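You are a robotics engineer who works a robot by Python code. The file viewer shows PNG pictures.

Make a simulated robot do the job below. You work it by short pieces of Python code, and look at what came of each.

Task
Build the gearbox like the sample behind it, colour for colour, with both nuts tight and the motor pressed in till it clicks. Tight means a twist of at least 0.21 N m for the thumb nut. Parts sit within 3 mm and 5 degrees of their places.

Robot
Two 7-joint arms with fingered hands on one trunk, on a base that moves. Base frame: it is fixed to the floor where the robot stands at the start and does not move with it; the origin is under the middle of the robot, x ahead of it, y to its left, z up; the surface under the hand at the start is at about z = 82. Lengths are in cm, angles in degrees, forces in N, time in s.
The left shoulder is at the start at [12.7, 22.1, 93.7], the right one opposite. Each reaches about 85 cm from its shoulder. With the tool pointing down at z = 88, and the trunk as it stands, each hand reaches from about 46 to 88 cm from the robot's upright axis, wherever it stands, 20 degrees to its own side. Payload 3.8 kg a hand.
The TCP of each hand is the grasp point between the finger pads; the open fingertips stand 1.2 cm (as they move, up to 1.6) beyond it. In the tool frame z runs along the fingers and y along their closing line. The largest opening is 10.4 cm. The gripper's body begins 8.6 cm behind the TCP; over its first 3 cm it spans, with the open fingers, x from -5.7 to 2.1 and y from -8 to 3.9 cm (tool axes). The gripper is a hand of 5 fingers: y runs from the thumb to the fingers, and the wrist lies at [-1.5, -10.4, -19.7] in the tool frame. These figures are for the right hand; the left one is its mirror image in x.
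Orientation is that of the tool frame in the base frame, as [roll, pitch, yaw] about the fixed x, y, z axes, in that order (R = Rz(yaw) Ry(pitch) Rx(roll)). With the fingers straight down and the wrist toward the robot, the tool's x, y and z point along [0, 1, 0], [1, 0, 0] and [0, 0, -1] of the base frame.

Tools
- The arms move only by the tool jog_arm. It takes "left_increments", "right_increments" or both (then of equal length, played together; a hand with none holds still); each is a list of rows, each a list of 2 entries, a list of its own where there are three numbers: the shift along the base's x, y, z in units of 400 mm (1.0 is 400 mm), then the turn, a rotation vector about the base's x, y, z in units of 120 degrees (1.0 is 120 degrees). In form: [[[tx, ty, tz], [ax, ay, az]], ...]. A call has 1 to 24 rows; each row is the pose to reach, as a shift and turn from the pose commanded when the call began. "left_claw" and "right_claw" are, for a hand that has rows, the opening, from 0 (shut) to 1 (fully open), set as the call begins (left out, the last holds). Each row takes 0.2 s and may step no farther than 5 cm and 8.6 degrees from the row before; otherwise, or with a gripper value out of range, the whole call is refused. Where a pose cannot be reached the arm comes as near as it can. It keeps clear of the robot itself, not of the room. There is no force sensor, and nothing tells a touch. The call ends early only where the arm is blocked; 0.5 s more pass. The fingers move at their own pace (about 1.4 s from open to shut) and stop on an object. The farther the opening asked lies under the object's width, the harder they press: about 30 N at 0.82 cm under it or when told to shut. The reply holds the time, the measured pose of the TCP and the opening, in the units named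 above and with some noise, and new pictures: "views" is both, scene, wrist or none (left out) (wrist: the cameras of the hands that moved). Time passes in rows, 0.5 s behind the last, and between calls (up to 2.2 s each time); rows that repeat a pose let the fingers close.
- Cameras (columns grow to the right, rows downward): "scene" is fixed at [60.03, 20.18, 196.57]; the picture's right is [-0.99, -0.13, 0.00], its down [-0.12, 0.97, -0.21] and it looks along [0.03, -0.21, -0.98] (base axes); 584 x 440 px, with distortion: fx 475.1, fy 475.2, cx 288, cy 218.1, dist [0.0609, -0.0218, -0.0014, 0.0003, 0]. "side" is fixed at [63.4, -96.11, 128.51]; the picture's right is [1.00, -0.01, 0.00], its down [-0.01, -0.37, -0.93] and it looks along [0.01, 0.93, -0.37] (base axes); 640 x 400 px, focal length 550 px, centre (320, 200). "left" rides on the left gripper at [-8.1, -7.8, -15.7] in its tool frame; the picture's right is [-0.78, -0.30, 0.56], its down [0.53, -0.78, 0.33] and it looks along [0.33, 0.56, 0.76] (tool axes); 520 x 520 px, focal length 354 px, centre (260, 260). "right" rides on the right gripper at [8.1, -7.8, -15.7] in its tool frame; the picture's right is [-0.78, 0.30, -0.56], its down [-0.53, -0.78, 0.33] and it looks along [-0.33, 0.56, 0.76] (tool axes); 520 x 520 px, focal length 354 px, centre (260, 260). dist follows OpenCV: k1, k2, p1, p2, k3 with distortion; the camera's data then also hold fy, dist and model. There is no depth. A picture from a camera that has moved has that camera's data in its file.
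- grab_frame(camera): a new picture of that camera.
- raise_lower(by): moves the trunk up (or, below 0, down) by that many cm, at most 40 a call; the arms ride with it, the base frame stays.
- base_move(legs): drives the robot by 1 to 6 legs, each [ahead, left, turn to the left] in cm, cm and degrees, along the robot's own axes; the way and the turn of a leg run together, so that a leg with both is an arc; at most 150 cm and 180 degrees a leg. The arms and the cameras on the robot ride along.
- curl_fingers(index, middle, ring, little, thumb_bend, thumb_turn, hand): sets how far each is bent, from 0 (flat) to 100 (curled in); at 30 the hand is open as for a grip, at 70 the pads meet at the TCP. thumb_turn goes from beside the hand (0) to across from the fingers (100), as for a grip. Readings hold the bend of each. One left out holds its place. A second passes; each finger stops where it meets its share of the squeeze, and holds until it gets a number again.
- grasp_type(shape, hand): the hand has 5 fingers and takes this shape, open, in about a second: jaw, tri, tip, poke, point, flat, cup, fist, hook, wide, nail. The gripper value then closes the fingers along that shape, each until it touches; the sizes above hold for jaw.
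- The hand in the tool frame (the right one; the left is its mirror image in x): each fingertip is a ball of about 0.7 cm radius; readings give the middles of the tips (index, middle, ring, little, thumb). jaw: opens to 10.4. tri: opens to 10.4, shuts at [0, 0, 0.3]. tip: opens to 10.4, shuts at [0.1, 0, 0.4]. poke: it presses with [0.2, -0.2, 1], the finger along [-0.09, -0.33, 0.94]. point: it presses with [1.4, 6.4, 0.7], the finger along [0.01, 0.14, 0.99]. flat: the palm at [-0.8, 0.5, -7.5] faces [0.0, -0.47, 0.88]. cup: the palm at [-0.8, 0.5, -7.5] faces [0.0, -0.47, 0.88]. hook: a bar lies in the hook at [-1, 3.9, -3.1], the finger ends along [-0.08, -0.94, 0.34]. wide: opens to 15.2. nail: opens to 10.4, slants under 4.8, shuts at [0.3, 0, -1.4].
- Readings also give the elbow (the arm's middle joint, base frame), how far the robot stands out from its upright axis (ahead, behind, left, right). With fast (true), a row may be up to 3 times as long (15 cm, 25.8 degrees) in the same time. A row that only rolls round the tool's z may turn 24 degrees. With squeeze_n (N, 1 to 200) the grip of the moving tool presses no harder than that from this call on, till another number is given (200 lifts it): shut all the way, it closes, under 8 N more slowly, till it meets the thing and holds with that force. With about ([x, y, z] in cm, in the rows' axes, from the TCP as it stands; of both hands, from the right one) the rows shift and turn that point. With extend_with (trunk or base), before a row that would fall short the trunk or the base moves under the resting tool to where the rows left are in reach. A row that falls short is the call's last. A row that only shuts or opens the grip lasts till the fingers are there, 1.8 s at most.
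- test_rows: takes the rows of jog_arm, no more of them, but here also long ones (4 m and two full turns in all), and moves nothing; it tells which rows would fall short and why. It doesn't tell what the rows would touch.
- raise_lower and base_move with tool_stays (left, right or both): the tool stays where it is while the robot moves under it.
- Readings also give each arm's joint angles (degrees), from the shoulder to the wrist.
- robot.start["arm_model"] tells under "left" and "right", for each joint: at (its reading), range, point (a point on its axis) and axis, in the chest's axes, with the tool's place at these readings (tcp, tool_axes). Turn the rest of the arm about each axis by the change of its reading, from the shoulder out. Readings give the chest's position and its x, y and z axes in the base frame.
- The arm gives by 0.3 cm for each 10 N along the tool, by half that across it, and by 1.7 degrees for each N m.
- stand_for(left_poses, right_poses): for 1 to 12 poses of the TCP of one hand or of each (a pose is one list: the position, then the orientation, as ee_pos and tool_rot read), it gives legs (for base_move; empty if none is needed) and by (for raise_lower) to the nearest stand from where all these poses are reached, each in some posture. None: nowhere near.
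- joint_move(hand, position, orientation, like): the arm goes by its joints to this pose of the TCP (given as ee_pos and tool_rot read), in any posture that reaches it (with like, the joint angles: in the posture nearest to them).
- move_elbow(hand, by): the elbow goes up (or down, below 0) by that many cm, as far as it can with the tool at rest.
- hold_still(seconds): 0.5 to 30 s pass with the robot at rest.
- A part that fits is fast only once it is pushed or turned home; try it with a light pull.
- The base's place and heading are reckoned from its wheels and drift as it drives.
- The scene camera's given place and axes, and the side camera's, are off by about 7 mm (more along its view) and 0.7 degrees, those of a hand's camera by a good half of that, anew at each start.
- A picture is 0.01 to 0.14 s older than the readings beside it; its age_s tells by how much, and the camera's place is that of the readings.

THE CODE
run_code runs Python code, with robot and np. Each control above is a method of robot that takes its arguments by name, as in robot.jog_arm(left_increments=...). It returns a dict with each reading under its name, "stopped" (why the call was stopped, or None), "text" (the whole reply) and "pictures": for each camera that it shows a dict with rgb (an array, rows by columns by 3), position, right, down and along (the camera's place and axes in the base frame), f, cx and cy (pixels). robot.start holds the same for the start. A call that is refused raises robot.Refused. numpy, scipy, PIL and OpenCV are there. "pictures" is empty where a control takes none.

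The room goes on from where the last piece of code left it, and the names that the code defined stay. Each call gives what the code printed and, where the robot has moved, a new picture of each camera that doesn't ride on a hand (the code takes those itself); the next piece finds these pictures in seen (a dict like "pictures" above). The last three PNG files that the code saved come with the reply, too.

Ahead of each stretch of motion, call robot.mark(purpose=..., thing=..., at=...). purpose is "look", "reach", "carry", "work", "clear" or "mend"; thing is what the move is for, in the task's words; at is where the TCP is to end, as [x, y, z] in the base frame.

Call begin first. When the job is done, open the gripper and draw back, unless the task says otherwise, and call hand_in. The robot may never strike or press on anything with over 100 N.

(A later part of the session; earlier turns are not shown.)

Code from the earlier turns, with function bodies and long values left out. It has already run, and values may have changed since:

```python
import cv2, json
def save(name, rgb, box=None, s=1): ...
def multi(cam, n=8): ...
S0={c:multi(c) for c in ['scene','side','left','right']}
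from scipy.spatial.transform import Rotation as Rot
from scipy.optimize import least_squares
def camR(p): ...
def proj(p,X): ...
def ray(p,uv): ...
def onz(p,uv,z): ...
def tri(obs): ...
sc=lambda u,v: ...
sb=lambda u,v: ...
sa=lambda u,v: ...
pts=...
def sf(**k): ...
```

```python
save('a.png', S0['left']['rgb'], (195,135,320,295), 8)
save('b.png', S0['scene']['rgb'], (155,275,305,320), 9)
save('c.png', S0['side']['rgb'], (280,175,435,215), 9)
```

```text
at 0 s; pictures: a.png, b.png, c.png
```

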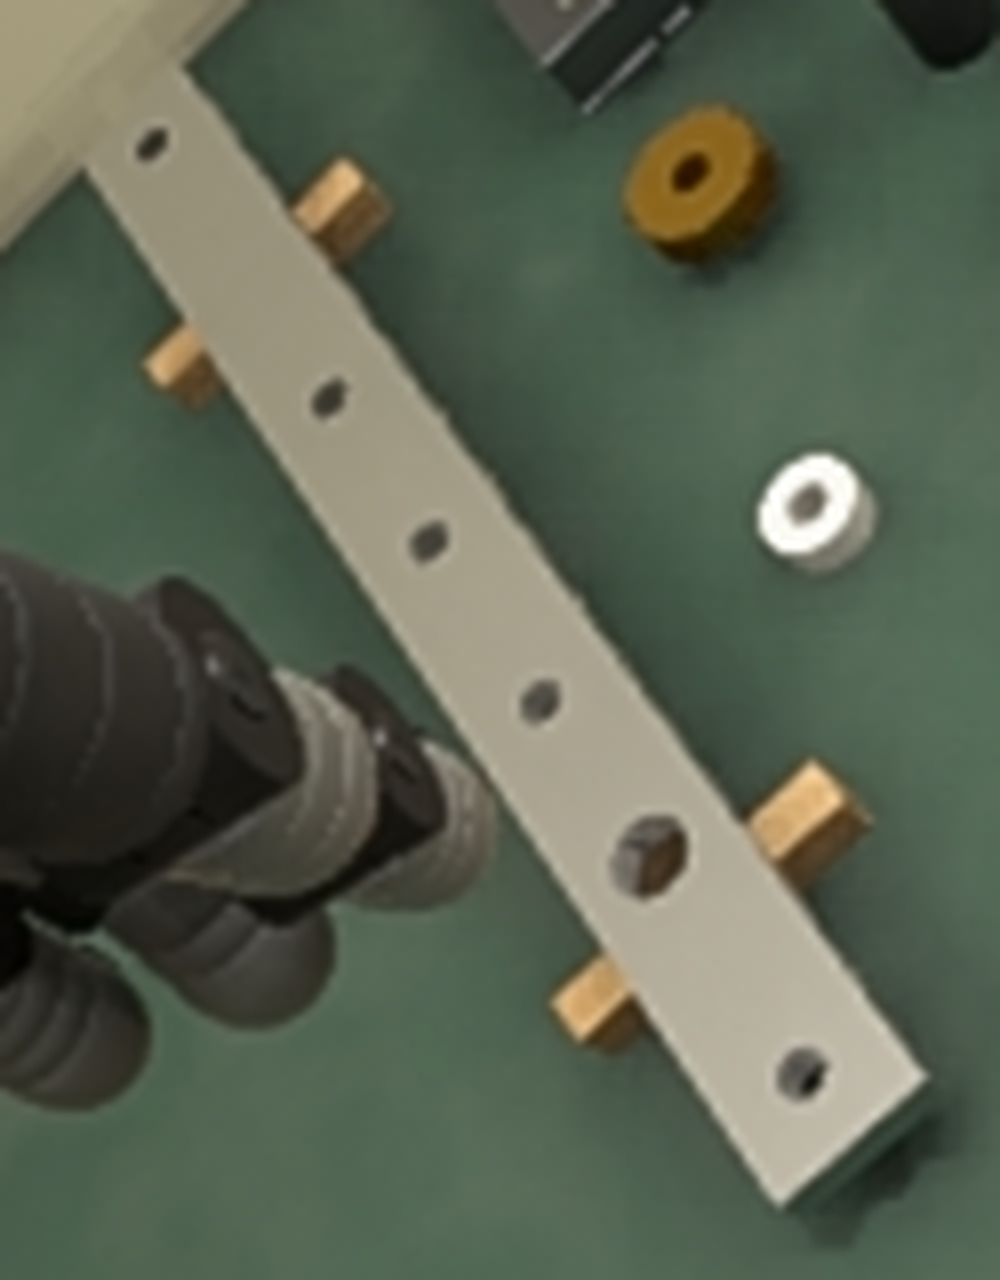

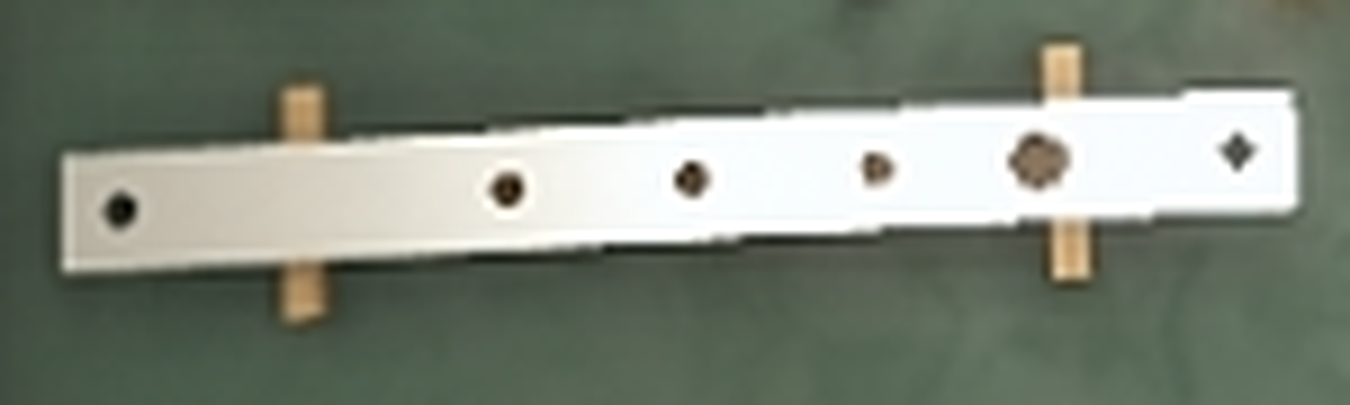

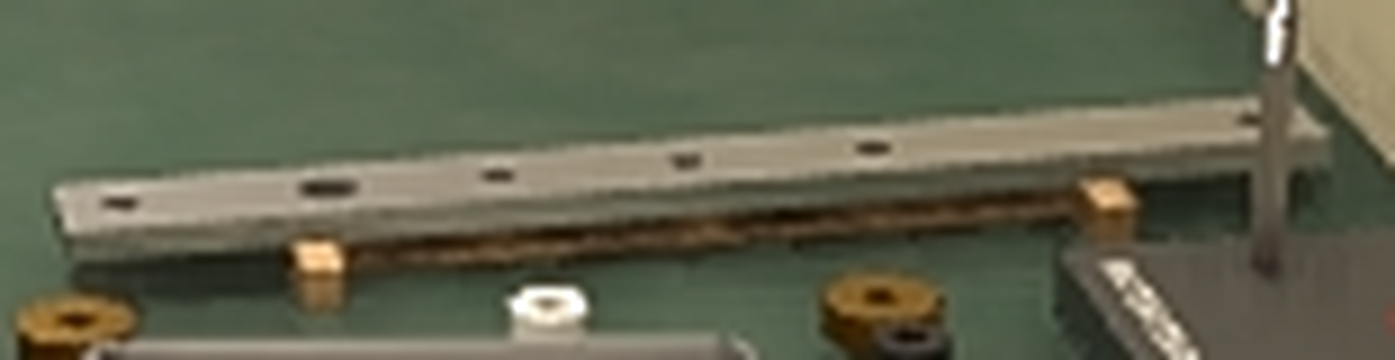

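```python
lc=lambda u,v:(200+u/4-.5,0+v/4-.5)
l2=lambda u,v:(u/2-.5,v/2-.5)
r2=lambda u,v:(u/2-.5,v/2-.5)
rc=lambda u,v:(u/5-.5,90+v/5-.5)
OBS={k:{'scene':a,'side':b} for k,(a,b) in pts.items()}
for k,uv in {'h1':lc(421,301),'h2':lc(519,205),'h3':lc(621,104),'dot':lc(282,381),'studA':lc(138,357),'blk2':lc(427,508),'nut1':lc(325,626),'wh1':lc(384,791),'nut2':lc(560,1002),
  'b0':lc(381,1077),'bm':lc(305,967),'b1':lc(250,890),'b2':lc(194,810),'b3':lc(145,739),'b5':lc(55,611),'snutB':lc(964,856)}.items(): OBS[k]['left']=uv
for k,uv in {'h2':r2(277,31),'h3':r2(333,73),'h4':r2(385,111),'studB':r2(477,88),'s1':r2(398,132),'s2':r2(445,166),'s3':rc(1224,47),'s4':rc(1329,120),'red':rc(902,287),'yel':rc(1182,636),'blue':r2(536,222),
  'post1':rc(1237,324),'post2':r2(394,754),'pur2':rc(140,1150),'snutA':rc(1167,738),'sdot':rc(787,908)}.items(): OBS[k]['right']=uv
def adj(p,x):
    q=dict(p); Rm=Rot.from_rotvec(x[3:]).as_matrix()
    q['position']=np.array(p['position'])+x[:3]
    for a in ['right','down','along']: q[a]=Rm@np.array(p[a])
    return q
cams=['scene','side','left','right']; names=list(OBS)
X0=np.array([tri([(S0[c],uv) for c,uv in OBS[k].items()])[0] for k in names])
sig={'scene':(0.6,0.5),'side':(0.6,0.5),'left':(0.3,0.3),'right':(0.3,0.3)}
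def res(x,pr=False):
    C={c:adj(S0[c],x[6*i:6*i+6]) for i,c in enumerate(cams)}; X=x[24:].reshape(-1,3); r=[]
    for k,Xk in zip(names,X):
        for c,uv in OBS[k].items(): r+=list((proj(C[c],Xk)[0]-uv)/0.4)
    for i,c in enumerate(cams): r+=list(x[6*i:6*i+3]/sig[c][0])+list(np.degrees(x[6*i+3:6*i+6])/sig[c][1])
    D=dict(zip(names,X))
    for grp in [['h1','h2','h3','h4','dot'],['s1','s2','s3','s4'],['red','yel','blue','ora'],['post1','post2'],['blk1','blk2'],['pur1','pur2'],['nut1','nut2'],['b0','bm','b1','b2','b3','b5'],['studA','studB'],['snutA','snutB']]:
        z=np.array([D[g][2] for g in grp]); r+=list((z-z.mean())/0.04)
    return np.array(r)
s=least_squares(res,np.r_[np.zeros(24),X0.ravel()],loss='soft_l1')
print(s.cost, s.x[:24].reshape(4,6)*[1,1,1,57.3,57.3,57.3])
W=dict(zip(names,s.x[24:].reshape(-1,3)))
C0={c:adj(S0[c],s.x[6*i:6*i+6]) for i,c in enumerate(cams)}
for k in names: print(k,W[k],[np.round(proj(C0[c],W[k])[0]-uv,1) for c,uv in OBS[k].items()])
```

```text
18.061958378835584 [[-0.28  0.02 -0.05  1.09  0.22 -0.3 ]
 [ 0.72  0.05  0.5  -0.37  0.31  0.13]
 [ 0.25 -0.07 -0.   -0.15  0.07  0.1 ]
 [-0.41  0.05 -0.08 -0.06 -0.01 -0.21]]
h1 [87.43  1.29 84.22] [array([-0.2, -0. ]), array([-0.1,  0.1]), array([0.1, 0.1])]
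h2 [88.02 -3.42 84.22] [array([0.1, 0. ]), array([ 0.1, -0.1]), array([-0.,  0.]), array([0. , 0.1])]
h3 [88.65 -8.17 84.21] [array([-0.1,  0.1]), array([-0.1,  0. ]), array([ 0.1, -0.2]), array([-0.1, -0.1])]
h4 [ 89.28 -12.9   84.22] [array([-0. ,  0.1]), array([ 0.1, -0.2]), array([-0. ,  0.2])]
dot [89.47  7.27 84.21] [array([ 0.1, -0. ]), array([ 0.1, -0.1]), array([-0., -0.])]
studA [86.2  10.54 91.17] [array([ 0.1, -0.5]), array([0.1, 0.1]), array([-0.2,  0.2])]
studB [ 89.91 -17.98  91.17] [array([0.2, 0.2]), array([-0.1,  0.5]), array([ 0.4, -0.5])]
s1 [ 79.99 -15.44  90.22] [array([-0.4, -0.5]), array([-0.1,  0.2]), array([-0.4,  0. ])]
s2 [ 80.62 -19.38  90.22] [array([-0.1,  0.1]), array([0. , 0.1]), array([-0. ,  0.1])]
s3 [ 81.26 -23.3   90.2 ] [array([-0.1, -0.3]), array([-0.2,  0.1]), array([-0. , -0.3])]
s4 [ 81.94 -27.22  90.18] [array([-0. , -0.3]), array([-0. , -0.3]), array([-0.,  0.])]
red [ 70.84 -19.62  84.16] [array([ 0., -0.]), array([ 0.1, -0.1]), array([-0.1,  0.1])]
yel [ 66.29 -31.73  84.16] [array([-0. ,  0.1]), array([0.1, 0. ]), array([-0. ,  0.1])]
blue [ 91.83 -28.63  84.14] [array([-0. ,  0.1]), array([-0.1, -0. ]), array([ 0.4, -0.1])]
ora [35.36 27.44 84.15] [array([-0.1,  0. ]), array([-0.1,  0. ])]
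post1 [ 75.43 -28.3   86.92] [array([0. , 0.1]), array([ 0.3, -0.1]), array([-0.1,  0.5])]
post2 [ 42.35 -34.58  86.91] [array([-0. ,  0.3]), array([-0. , -0.1]), array([0.2, 0. ])]
blk1 [ 60.7  -16.72  84.86] [array([0.1, 0. ]), array([0.1, 0. ])]
pur1 [ 61.65 -22.2   83.94] [array([0., 0.]), array([0., 0.])]
pur2 [ 40.75 -17.22  83.94] [array([ 0.3, -0.4]), array([-0.1,  0.2]), array([-0.1, -0.3])]
blk2 [77.31  5.18 84.86] [array([ 0.1, -0.1]), array([ 0.2, -0.2]), array([0. , 0.1])]
wh1 [69.51 11.49 83.04] [array([ 0.1, -0. ]), array([0.1, 0. ]), array([-0.,  0.])]
nut1 [77.28 10.52 83.56] [array([ 0.1, -0. ]), array([-0., -0.]), array([-0.1, -0.1])]
nut2 [58.41  9.59 83.57] [array([-0.1,  0. ]), array([-0.1,  0.1]), array([-0.,  0.])]
b0 [59.24 15.38 84.16] [array([ 0., -0.]), array([-0.2, -0. ]), array([-0.1, -0.1])]
bm [64.34 16.23 84.17] [array([0.2, 0.2]), array([0.3, 0. ]), array([0.1, 0. ])]
b1 [68.49 16.99 84.16] [array([0.1, 0.1]), array([-0.,  0.]), array([-0. , -0.1])]
b2 [73.2  17.81 84.17] [array([0.1, 0.1]), array([0. , 0.1]), array([ 0. , -0.1])]
b3 [77.88 18.62 84.16] [array([-0.1, -0.1]), array([-0.2, -0. ]), array([-0.1, -0. ])]
b5 [87.68 20.33 84.18] [array([-0.2,  0. ]), array([ 0.1, -0. ]), array([0.2, 0.2])]
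snutA [ 51.01 -27.69 100.08] [array([ 0.1, -0. ]), array([ 0.2, -0.1]), array([-0. ,  0.1])]
snutB [ 47.37   0.96 100.08] [array([0.1, 0.1]), array([ 0.1, -0.1]), array([ 0., -0.])]
sdot [ 47.76 -24.38  93.15] [array([-0.5,  0.1]), array([-0.4,  0. ]), array([ 0., -0.])]
at 0 s; pictures: none, as the robot has not moved
```

```python
AM=robot.start['arm_model']
def rv(a,ang):
    a=np.array(a,float); a/=np.linalg.norm(a); K=np.array([[0,-a[2],a[1]],[a[2],0,-a[0]],[-a[1],a[0],0]])
    return np.eye(3)+np.sin(ang)*K+(1-np.cos(ang))*K@K
def fk(h,q,chest=None):
    m=AM[h]; Rm=np.eye(3); t=np.zeros(3); P=[]; A=[]
    for i in range(7):
        p=np.array(m['point'][i]); P.append(Rm@p+t); A.append(Rm@np.array(m['axis'][i]))
        Ri=rv(m['axis'][i],np.radians(q[i]-m['at'][i])); t=t+Rm@(p-Ri@p); Rm=Rm@Ri
    pos=Rm@np.array(m['tcp'])+t; Rt=Rm@np.array(m['tool_axes']).T; P=np.array(P); A=np.array(A)
    if chest is not None:
        cp,cR=chest; pos=cR@pos+cp; Rt=cR@Rt; P=P@cR.T+cp; A=A@cR.T
    return pos,Rt,P,A
def chest_of(r): return (np.array(r['chest position']),np.array(r['chest axes']).T)
def E(rpy): return Rot.from_euler('xyz',rpy,degrees=True).as_matrix()
def toE(Rm): return Rot.from_matrix(Rm).as_euler('xyz',degrees=True)
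def ik(h,pos,Rt,chest,q0,w=0.002):
    lo,hi=np.array(AM[h]['range']).T
    def f(q):
        p,Rm,_,_=fk(h,q,chest)
        return np.r_[p-pos,Rot.from_matrix(Rm@Rt.T).as_rotvec()*30,w*(q-q0)]
    s=least_squares(f,np.clip(q0,lo+.01,hi-.01),bounds=(lo,hi),max_nfev=60)
    return s.x,np.linalg.norm(s.fun[:6])
ch=chest_of(robot.start)
for h in ['left','right']:
    p,Rm,P,A=fk(h,robot.start[h+'_joint angles'],ch); print(p,toE(Rm)); print(P)
def inc(dp,dR=None):
    return [list(map(float,np.array(dp)/40)), list(map(float,(Rot.from_matrix(dR).as_rotvec(degrees=True)/120) if dR is not None else [0,0,0]))]
def trow(h,pos,rpy,r=robot.start):
    t=robot.test_rows(**{h+'_increments':[inc(np.array(pos)-r[h+'_ee_pos'],E(rpy)@E(r[h+'_tool_rot']).T)]})
    print(h,pos,rpy,'\n   ',t['text'])
trow('right',[42.35,-34.58,86],[180,0,90])
trow('right',[40.75,-17.2,83.5],[180,0,90])
trow('right',[40.75,-17.2,83.5],[180,0,180])
trow('left',[35.36,27.44,83.5],[180,0,90])
trow('left',[35.36,27.44,83.5],[180,0,30])
trow('left',[86.2,10.5,88],[180,0,90])
trow('right',[81,-20,88],[180,0,90])
trow('right',[89,-13,88],[180,0,90])
# knee of the trunk
print(tri([(C0['scene'],(300+388/3,680/3)),(C0['side'],(190/3,1110/3))]))
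print(tri([(C0['scene'],(300+388/3,790/3)),(C0['side'],(328/3,905/3))]))
```

```text
[ 44.94  11.87 104.57] [-179.94   -0.03   90.07]
[[ 12.78  15.2   93.68]
 [ 12.78  22.1   93.68]
 [ 18.5   28.09  96.54]
 [ 32.72  40.21 105.35]
 [ 34.72  32.34 112.62]
 [ 34.51  13.34 124.3 ]
 [ 37.81  13.35 119.91]]
[ 41.16 -28.27 108.86] [-179.87   -0.03   89.95]
[[ 12.78 -15.21  93.68]
 [ 12.78 -22.12  93.68]
 [ 14.99 -30.33  95.79]
 [ 21.26 -48.53 103.27]
 [ 25.05 -44.05 112.46]
 [ 30.76 -29.77 128.61]
 [ 34.06 -29.77 124.21]]
right [42.35, -34.58, 86] [180, 0, 90] 
    every row is in reach
right fingertips at the last pose, as now bent (base frame): [[48.1, -34.0, 85.7], [48.2, -35.7, 85.6], [48.2, -37.4, 86.0], [48.0, -38.9, 87.9], [36.4, -34.6, 85.8]]
right [40.75, -17.2, 83.5] [180, 0, 90] 
    right hand would fall short: row 1 (row 1: joint 4 at its end (1 is at the shoulder); short by 8.9 cm and 0.0 degrees; the last pose is in reach with the trunk moved by 15.0 cm; with extend_with the robot looks for a place from which the rows are in reach)
right fingertips at the last pose, as now bent (base frame): [[46.5, -16.6, 83.2], [46.6, -18.3, 83.1], [46.6, -20.0, 83.5], [46.4, -21.5, 85.4], [34.8, -17.2, 83.3]]
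right [40.75, -17.2, 83.5] [180, 0, 180] 
    right hand would fall short: row 1 (row 1: joint 7 at its end (1 is at the shoulder); short by 13.9 cm and 46.0 degrees; another posture of the arm reaches the last pose; with extend_with the robot looks for a place from which the rows are in reach)
right fingertips at the last pose, as now bent (base frame): [[40.1, -11.4, 83.2], [41.8, -11.3, 83.1], [43.5, -11.3, 83.5], [45.0, -11.5, 85.4], [40.7, -23.1, 83.3]]
left [35.36, 27.44, 83.5] [180, 0, 90] 
    left hand would fall short: row 1 (row 1: joint 4 at its end (1 is at the shoulder); short by 12.4 cm and 0.0 degrees; the last pose is in reach with the trunk moved by 20.0 cm; with extend_with the robot looks for a place from which the rows are in reach)
left fingertips at the last pose, as now bent (base frame): [[41.1, 26.8, 83.2], [41.2, 28.5, 83.1], [41.3, 30.2, 83.5], [41.0, 31.7, 85.4], [29.4, 27.4, 83.3]]
left [35.36, 27.44, 83.5] [180, 0, 30] 
    every row is in reach
left fingertips at the last pose, as now bent (base frame): [[37.7, 22.1, 83.2], [39.2, 22.9, 83.1], [40.7, 23.6, 83.5], [41.8, 24.7, 85.4], [32.3, 32.5, 83.3]]
left [86.2, 10.5, 88] [180, 0, 90] 
    left hand would fall short: row 1 (row 1: the arm is stretched; short by 3.7 cm and 0.0 degrees; no clear posture reaches the last pose from here; it does with the base 10.0 cm ahead and 0.0 to the left; it does with the tool turned by [0.0, -30.0, 0.0] degrees about the base axes; with extend_with the robot looks for a place from which the rows are in reach)
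left fingertips at the last pose, as now bent (base frame): [[91.9, 9.9, 87.7], [92.0, 11.6, 87.6], [92.1, 13.3, 88.0], [91.8, 14.8, 89.9], [80.2, 10.5, 87.8]]
right [81, -20, 88] [180, 0, 90] 
    every row is in reach
right fingertips at the last pose, as now bent (base frame): [[86.7, -19.4, 87.7], [86.8, -21.1, 87.6], [86.8, -22.8, 88.0], [86.6, -24.3, 89.9], [75.0, -20.0, 87.8]]
right [89, -13, 88] [180, 0, 90] 
    right hand would fall short: row 1 (row 1: the arm is stretched; short by 6.9 cm and 0.0 degrees; no clear posture reaches the last pose from here; it does with the base 20.0 cm ahead and 0.0 to the left; with extend_with the robot looks for a place from which the rows are in reach)
right fingertips at the last pose, as now bent (base frame): [[94.7, -12.4, 87.7], [94.8, -14.1, 87.6], [94.8, -15.8, 88.0], [94.6, -17.3, 89.9], [83.0, -13.0, 87.8]]
(array([ 18.57, -10.19,  58.82]), [array([10.2, -2. ]), array([16.3,  1. ])])
(array([22.  ,  2.28, 66.21]), [array([ 3.3, -0.4]), array([4.3, 0.5])])
at 0 s; pictures: scene, side
```

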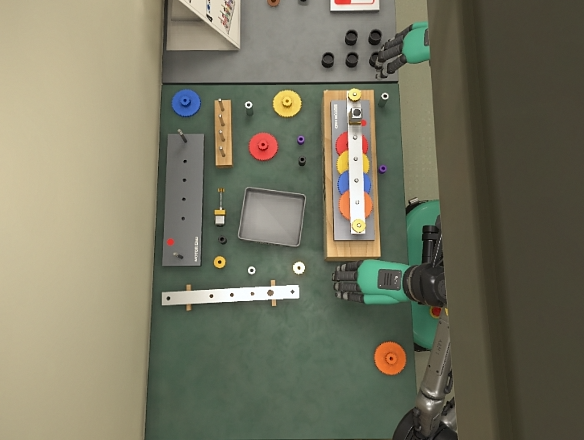

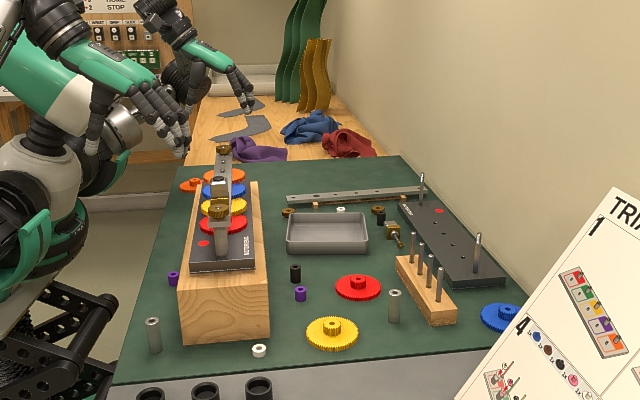

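```python
ZT=82.15
print('wall foot',[onz(C0['scene'],sc(*uv),ZT) for uv in [(90,60),(62,600),(35,1270)]], [onz(C0['side'],sb(*uv),ZT) for uv in [(650,30),(1300,735)]])
print('near edge',[onz(C0['scene'],sc(*uv),ZT) for uv in [(1033,60),(1062,560),(1105,1270)]],[onz(C0['right'],r2(*uv),ZT) for uv in [(0,762),(420,868)]])
print('block corner top', tri([(C0['right'],rc(1107,1243)),(C0['side'],sa(235,853)),(C0['scene'],sc(935,81))]))
print('block corner top2', tri([(C0['side'],sa(688,815)),(C0['scene'],sc(737,81))]))
print('block corner top3', tri([(C0['left'],lc(640,1028)),(C0['side'],sa(640,306)),(C0['scene'],sc(750,749))]))
print('block corner top4', tri([(C0['left'],l2(912,750)),(C0['scene'],sc(963,746))]))
print('block foot',onz(C0['right'],r2(372,697),ZT),onz(C0['right'],r2(0,563),ZT),onz(C0['side'],sa(268,1128),ZT),onz(C0['side'],sa(700,1085),ZT))
print('wh2',onz(C0['side'],sa(645,1139),83.04))
print('plate corners',[onz(C0['scene'],sc(*uv),84.2) for uv in [(112,256),(257,256),(243,783),(90,783)]])
print('holder corners',tri([(C0['scene'],sc(299,120)),(C0['side'],sb(937,792))]),tri([(C0['left'],lc(921,113)),(C0['side'],sb(629,531))]))
print('tray',[onz(C0['scene'],sc(*uv),84.8) for uv in [(425,467),(665,497),(638,708),(391,672)]])
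print('motor',tri([(C0['scene'],sc(323,480)),(C0['left'],lc(717,258)),(C0['right'],r2(262,119))]), onz(C0['scene'],sc(319,600),84.2))
print('s motor top',tri([(C0['scene'],sc(867,172)),(C0['right'],rc(962,530)),(C0['side'],sa(442,291))]))
save('a.png', S0['side']['rgb'], (0,0,270,170), 5)
save('b.png', S0['scene']['rgb'], (325,250,455,320), 8)
```

```text
wall foot [array([ 98.76, -32.95,  82.15]), array([94.51,  2.14, 82.15]), array([89.06, 40.49, 82.15])] [array([87.89, 50.75, 82.15]), array([ 97.64, -22.38,  82.15])]
near edge [array([ 38.55, -40.4 ,  82.15]), array([34.1 , -7.81, 82.15]), array([28.77, 33.12, 82.15])] [array([ 35.23, -18.35,  82.15]), array([ 38.36, -40.68,  82.15])]
block corner top (array([ 45.88, -33.81,  91.  ]), [array([-0.8,  0.1]), array([-0.2, -0.1]), array([-0.2, -0.3])])
block corner top2 (array([ 57.55, -32.29,  91.08]), [array([-0.5,  0. ]), array([-0.3,  0. ])])
block corner top3 (array([52.53,  7.17, 91.  ]), [array([-1. , -0.3]), array([-0.7,  0.3]), array([-0.3, -0.1])])
block corner top4 (array([40.7 ,  5.52, 90.74]), [array([-0.2,  0.3]), array([-0. , -0.1])])
block foot [ 46.01 -33.59  82.15] [ 43.21 -12.88  82.15] [ 45.85 -33.64  82.15] [ 57.56 -31.93  82.15]
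wh2 [ 56.39 -35.49  83.04]
plate corners [array([ 94.56, -19.35,  84.2 ]), array([ 85.68, -20.49,  84.2 ]), array([81.44, 11.99, 84.2 ]), array([90.33, 13.07, 84.2 ])]
holder corners (array([ 84.27, -29.42,  84.86]), [array([0., 0.]), array([0.1, 0. ])]) (array([ 77.63, -13.33,  84.72]), [array([-0.4, -0.4]), array([-0.3,  0.4])])
tray [array([73.41, -8.23, 84.8 ]), array([58.74, -8.15, 84.8 ]), array([58.85,  4.82, 84.8 ]), array([73.67,  4.47, 84.8 ])]
motor (array([79.62, -6.96, 83.56]), [array([0.1, 0.1]), array([-0.4, -0.2]), array([0. , 0.4])]) [78.66  0.58 84.2 ]
s motor top (array([ 50.37, -22.49, 102.41]), [array([ 0.2, -0.4]), array([-0.8, -0.9]), array([0.1, 0.4])])
at 0 s; pictures: a.png, b.png
```

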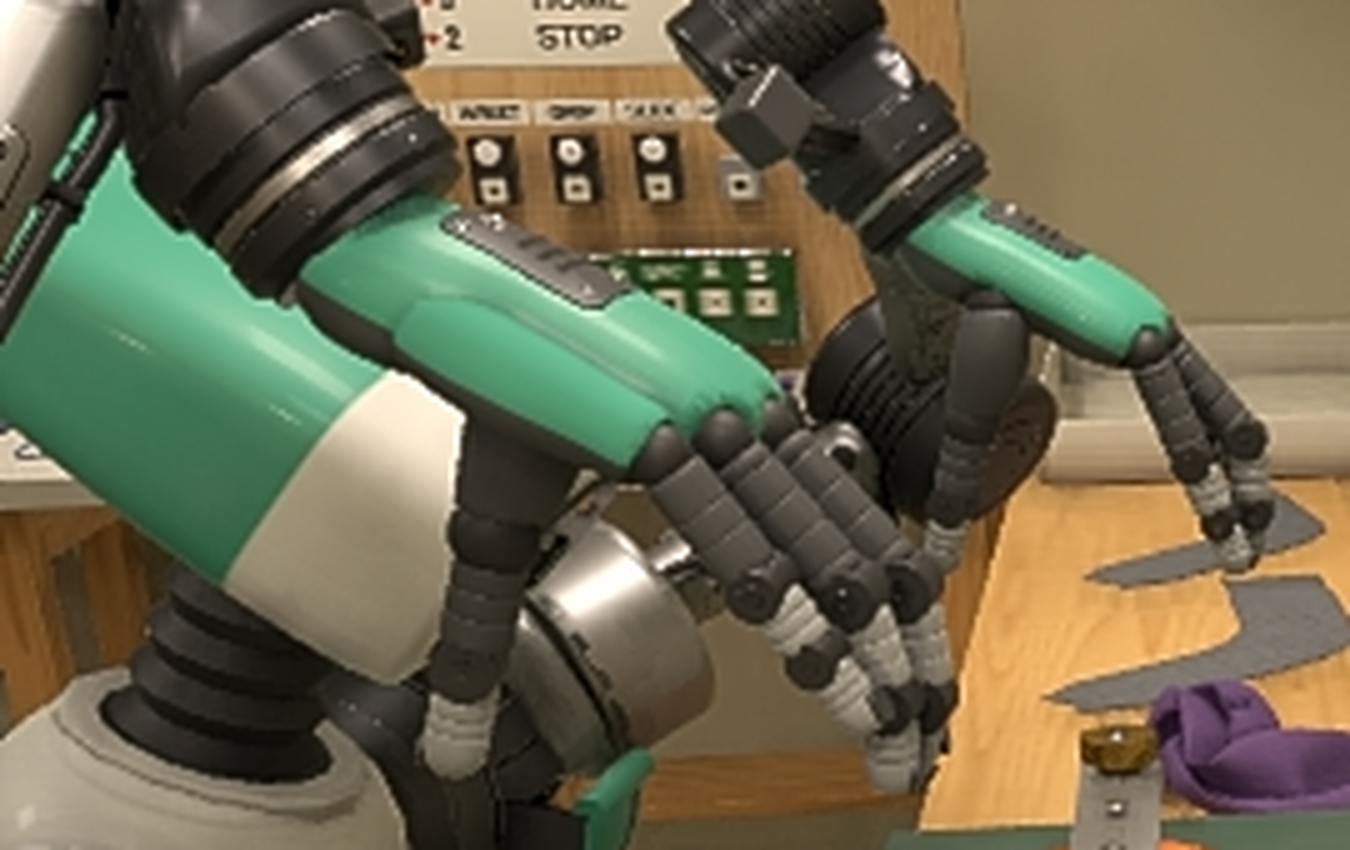

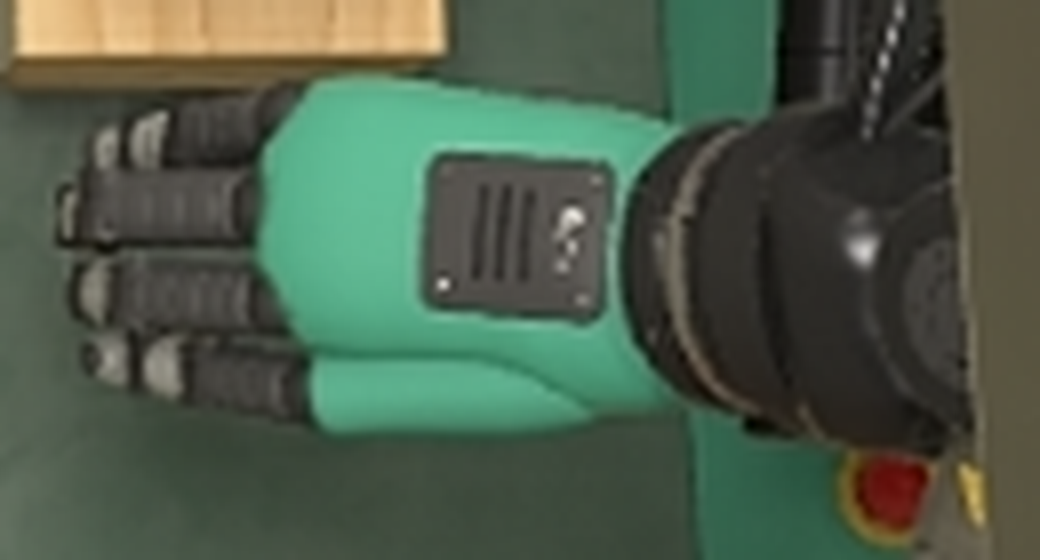

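```python
TH=np.radians(7.55); U=np.array([np.cos(TH),np.sin(TH),0]); V=np.array([-np.sin(TH),np.cos(TH),0]); Z=np.array([0,0,1.])
def uvz(p): p=np.array(p); return np.array([p@U,p@V,p[2]])
def xyz(u,v,z): return u*U+v*V+z*Z
print('cups',[uvz(onz(C0['scene'],uv,85)) for uv in [(327.5,58.5),(351.5,58),(375,58),(351,36),(375,35.5)]])
print('board',[uvz(onz(C0['scene'],uv,ZT)) for uv in [(167,49),(240,49)]], uvz(tri([(C0['right'],r2(877,120)),(C0['side'],(611,187))])[0]))
robot.mark(purpose='reach',thing='post',at=[42.35,-34.58,86.0])
r=robot.raise_lower(by=20,tool_stays='both')
print(r['text'])
```

```text
cups [array([ 51.08, -51.  ,  85.  ]), array([ 44.99, -51.05,  85.  ]), array([ 39.04, -50.95,  85.  ]), array([ 44.93, -57.1 ,  85.  ]), array([ 38.81, -57.14,  85.  ])]
board [array([ 92.6 , -55.51,  82.15]), array([ 73.62, -55.48,  82.15])] [ 88.34 -55.26 108.55]
time_s: 3.7
left_ee_pos: [44.81, 11.96, 104.46]
left_tool_rot: [-179.9, 0.0, 90.0]
left_opening: 10.39
left_shape: jaw
left_bend: [30.0, 30.0, 30.0, 30.0, 30.0, 97.0]
left_fingertips: [[-0.6, 5.77, 0.3], [1.04, 5.91, 0.44], [2.82, 5.96, 0.05], [4.31, 5.73, -1.93], [0.03, -5.9, 0.15]]
left_joint angles: [104.2, 54.3, -84.1, 129.2, 65.5, -86.8, 74.7]
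left_elbow: [23.37, 44.38, 120.04]
right_ee_pos: [41.17, -28.23, 108.67]
right_tool_rot: [-179.9, 0.0, 90.0]
right_opening: 10.36
right_shape: jaw
right_bend: [30.0, 30.0, 30.0, 30.0, 30.0, 97.0]
right_fingertips: [[0.63, 5.76, 0.3], [-1.03, 5.88, 0.42], [-2.76, 5.91, -0.07], [-4.27, 5.71, -1.87], [0.0, -5.89, 0.15]]
right_joint angles: [126.0, 88.6, -95.9, 134.4, -99.6, 80.5, -133.4]
right_elbow: [8.04, -50.94, 118.56]
trunk travel left (down, up): [-25.0, 20.6]
robot x, y, heading: [-0.04, -0.11, -0.1]
stands out: [52.4, 31.6, 50.2, 57.9]
chest position: [0.42, 0.04, 117.45]
chest axes: [[0.9932, 0.0, -0.1162], [0.0, 1.0, 0.0001], [0.1162, -0.0001, 0.9932]]
at 4 s; pictures: scene, side
```

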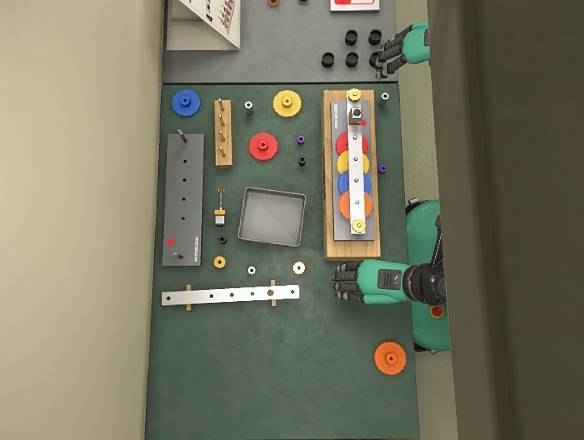

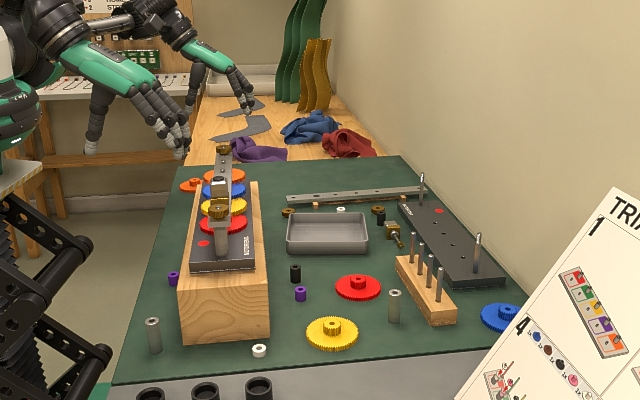

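```python
R1=r
def fixed(cam,n=4):
    p=multi(cam,n); q=dict(C0[cam]); q['rgb']=p['rgb']; return q
sd=fixed('side'); 
g=lambda a:255*(np.clip(a,0,255)/255)**0.6
save('a.png', g(sd['rgb']), (0,60,180,400), 3.5)
save('b.png', g(S0['side']['rgb']), (0,60,180,400), 3.5)
sf(right_poses=[[87.4,1.3,88,180,0,110],[89,-18,88,180,0,97],[92,-28.6,84,180,0,97]])
sf(right_poses=[[87.4,1.3,88,180,0,97],[89,-18,88,180,0,97],[86,10.5,88,180,0,97]])
sf(left_poses=[[86.2,10.5,91,180,0,97],[86.2,10.5,91,180,0,60]],right_poses=[[89,-18,91,180,0,97],[89,-18,91,180,0,140]])
```

```text
{'right_poses': [[87.4, 1.3, 88, 180, 0, 110], [89, -18, 88, 180, 0, 97], [92, -28.6, 84, 180, 0, 97]]} 
  -> legs: [[22.5, 0.0, 0.0], [0.0, 0.0, 15.0]]
by: -10.0
{'right_poses': [[87.4, 1.3, 88, 180, 0, 97], [89, -18, 88, 180, 0, 97], [86, 10.5, 88, 180, 0, 97]]} 
  -> legs: [[22.5, 7.5, 0.0]]
by: -10.0
{'left_poses': [[86.2, 10.5, 91, 180, 0, 97], [86.2, 10.5, 91, 180, 0, 60]], 'right_poses': [[89, -18, 91, 180, 0, 97], [89, -18, 91, 180, 0, 140]]} 
  -> legs: [[22.5, 0.0, 0.0]]
by: -10.0
at 4 s; pictures: scene, side, a.png, b.png
```

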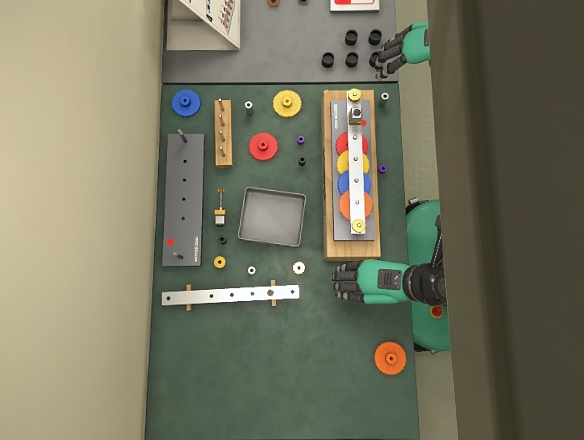

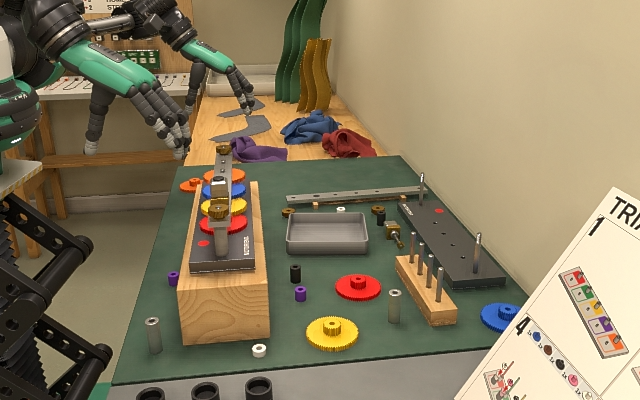

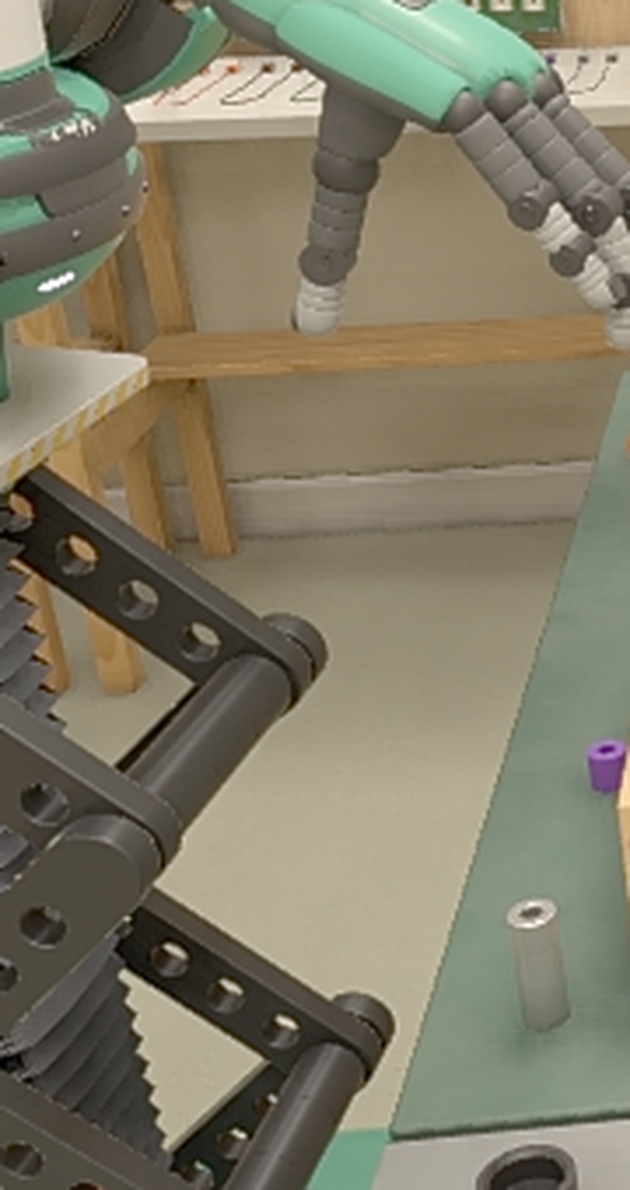

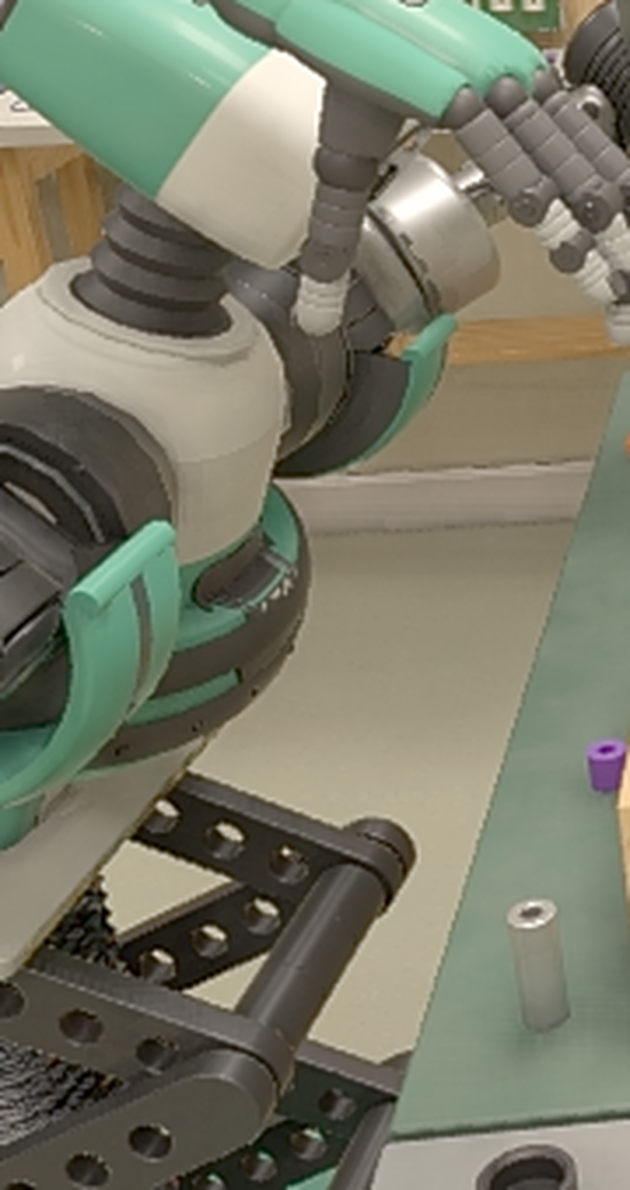

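```python
def sym(far,near):
    a=(far[0]/3.5-.5,60+far[1]/3.5-.5); b=(near[0]/3.5-.5,60+near[1]/3.5-.5)
    f=lambda x: np.r_[proj(C0['side'],[x[0],x[1],x[2]])[0]-a,proj(C0['side'],[x[0],-x[1],x[2]])[0]-b]
    s=least_squares(f,[15,10,70]); return s.x,s.fun
print('knee at +20',sym((290,655),(112,868)))
print('knee at 0',sym((380,860),(222,1100)))
def ony(p,uv,y):
    d=ray(p,uv); o=np.array(p['position']); return o+d*(y-o[1])/d[1]
zz=lambda u,v:(u/3.5-.5,60+v/3.5-.5)
print('knee rim +20',ony(C0['side'],zz(326,655),12),'rim 0',ony(C0['side'],zz(414,858),12))
print('lower knee +20',ony(C0['side'],zz(393,1030),12))
print('platform +20',ony(C0['side'],zz(148,362),13),'chest front +20',ony(C0['side'],zz(146,185),3),'chest front 0',ony(C0['side'],zz(310,570),3))
print('platform 0',ony(C0['side'],zz(5,975),-13))
```

```text
knee at +20 (array([13.23, 11.82, 74.33]), array([ 0.23,  0.2 , -0.19, -0.16]))
knee at 0 (array([16.32, 11.85, 59.46]), array([-0.92, -0.57,  0.76,  0.47]))
knee rim +20 [15.35 12.   74.25] rim 0 [18.68 12.   59.33]
lower knee +20 [15.28 12.   45.63]
platform +20 [ 7.54 13.   93.26] chest front +20 [ 14.52   3.   106.19] chest front 0 [19.38  3.   84.17]
platform 0 [  7.19 -13.    68.66]
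at 4 s; pictures: none, as the robot has not moved
```

```python
def sf(**k):
    try:
        r=robot.stand_for(**k); print(k, '->', r['text'].replace('\n',' '))
    except Exception as e: print('ERR',e)
for x in [84,88,92,96,100,105,115,130]:
    sf(right_poses=[[x,-15,88,180,0,97]])
for z in [100,110,120]:
    sf(right_poses=[[96,-15,z,180,0,97]])
```

```text
{'right_poses': [[84, -15, 88, 180, 0, 97]]} -> legs: [[15.0, 0.0, 0.0], [0.0, 0.0, 15.0]] by: 0.0
{'right_poses': [[88, -15, 88, 180, 0, 97]]} -> legs: [[22.5, 0.0, 0.0]] by: -10.0
{'right_poses': [[92, -15, 88, 180, 0, 97]]} -> legs: [[22.5, 0.0, 0.0], [0.0, 0.0, 15.0]] by: -10.0
{'right_poses': [[96, -15, 88, 180, 0, 97]]} -> legs: [[22.5, 0.0, 0.0], [0.0, 0.0, 15.0]] by: -10.0
{'right_poses': [[100, -15, 88, 180, 0, 97]]} -> legs: [[22.5, -7.5, 0.0], [0.0, 0.0, 30.0]] by: -10.0
{'right_poses': [[105, -15, 88, 180, 0, 97]]} -> legs: [[22.5, -7.5, 0.0], [0.0, 0.0, 30.0]] by: -10.0
{'right_poses': [[115, -15, 88, 180, 0, 97]]} -> legs: None by: None
{'right_poses': [[130, -15, 88, 180, 0, 97]]} -> legs: None by: None
{'right_poses': [[96, -15, 100, 180, 0, 97]]} -> legs: [[22.5, -7.5, 0.0], [0.0, 0.0, 30.0]] by: -10.0
{'right_poses': [[96, -15, 110, 180, 0, 97]]} -> legs: [[22.5, -7.5, 0.0], [0.0, 0.0, 30.0]] by: -10.0
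{'right_poses': [[96, -15, 120, 180, 0, 97]]} -> legs: [[15.0, -15.0, 0.0], [0.0, 0.0, 60.0]] by: 0.0
at 4 s; pictures: scene, side
```

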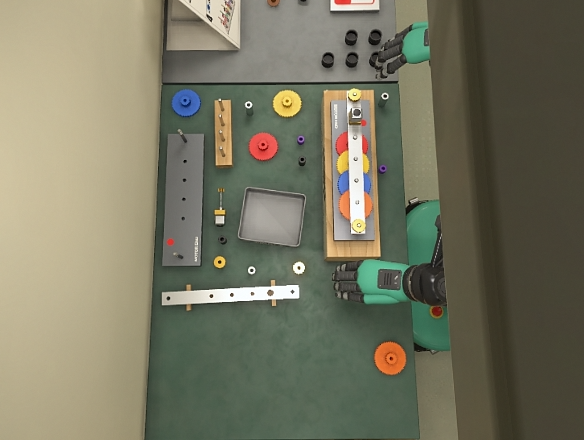

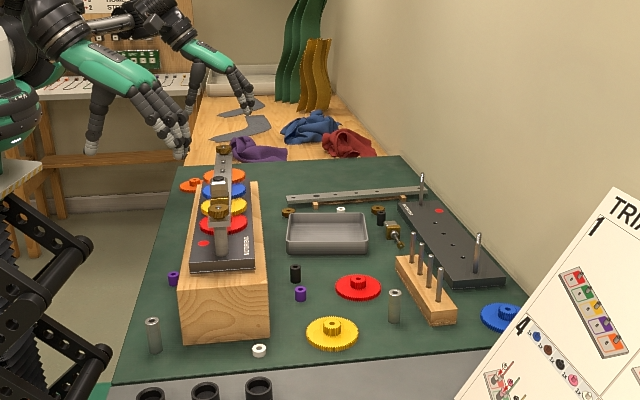

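```python
ST={'r':R1}
def upd(r):
    ST['r']=r
    if r.get('stopped'): print('STOPPED:',r['stopped'])
    return r
def pose(h,r=None):
    r=r or ST['r']; return np.array(r[h+'_ee_pos'],float),E(r[h+'_tool_rot'])
def show(h):
    r=ST['r']; p,Rm=pose(h)
    print(h,'t',r['time_s'],'uvz',uvz(p),'rot',r[h+'_tool_rot'],'open',r[h+'_opening'],'elbow uvz',uvz(r[h+'_elbow']),'q',r[h+'_joint angles'])
def tips(h): print(ST['r'][h+'_fingertips'],ST['r'][h+'_bend'])
ps=[robot.grab_frame(camera='right')['pictures']['right'] for _ in range(4)]
for p in ps: print(np.round(p['position'],3).tolist(),np.round(p['along'],4).tolist(),p['age_s'])
print(np.abs(ps[0]['rgb'].astype(float)-ps[1]['rgb']).mean())
robot.mark(purpose='reach',thing='post',at=[42.35,-34.58,86.0])
r=upd(robot.grasp_type(shape='tri',hand='right'))
show('right'); tips('right')
sd=fixed('side'); save('a.png', g(sd['rgb']), (20,0,240,180), 5)
p=multi('right',4); save('b.png',p['rgb'],None,2)
```

```text
[33.35, -20.27, 124.42] [0.555, -0.3322, -0.7626] 0.034
[33.35, -20.27, 124.42] [0.555, -0.3322, -0.7626] 0.034
[33.35, -20.27, 124.42] [0.555, -0.3322, -0.7626] 0.034
[33.35, -20.27, 124.42] [0.555, -0.3322, -0.7626] 0.034
3.064847140039448
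right t 4.6 uvz [ 37.   -33.58 108.82] rot [-180.0, 0.0, 90.0] open 10.19 elbow uvz [  1.28 -51.55 118.56] q [126.1, 88.6, -95.8, 134.3, -99.6, 80.6, -133.4]
[[0.8, 5.88, 0.32], [-0.89, 5.91, 0.47], [-2.5, -0.8, -5.06], [-3.67, -0.9, -5.52], [0.0, -5.89, 0.15]] [31.0, 30.0, 92.0, 92.0, 30.0, 97.0]
at 5 s; pictures: scene, side, a.png, b.png
```

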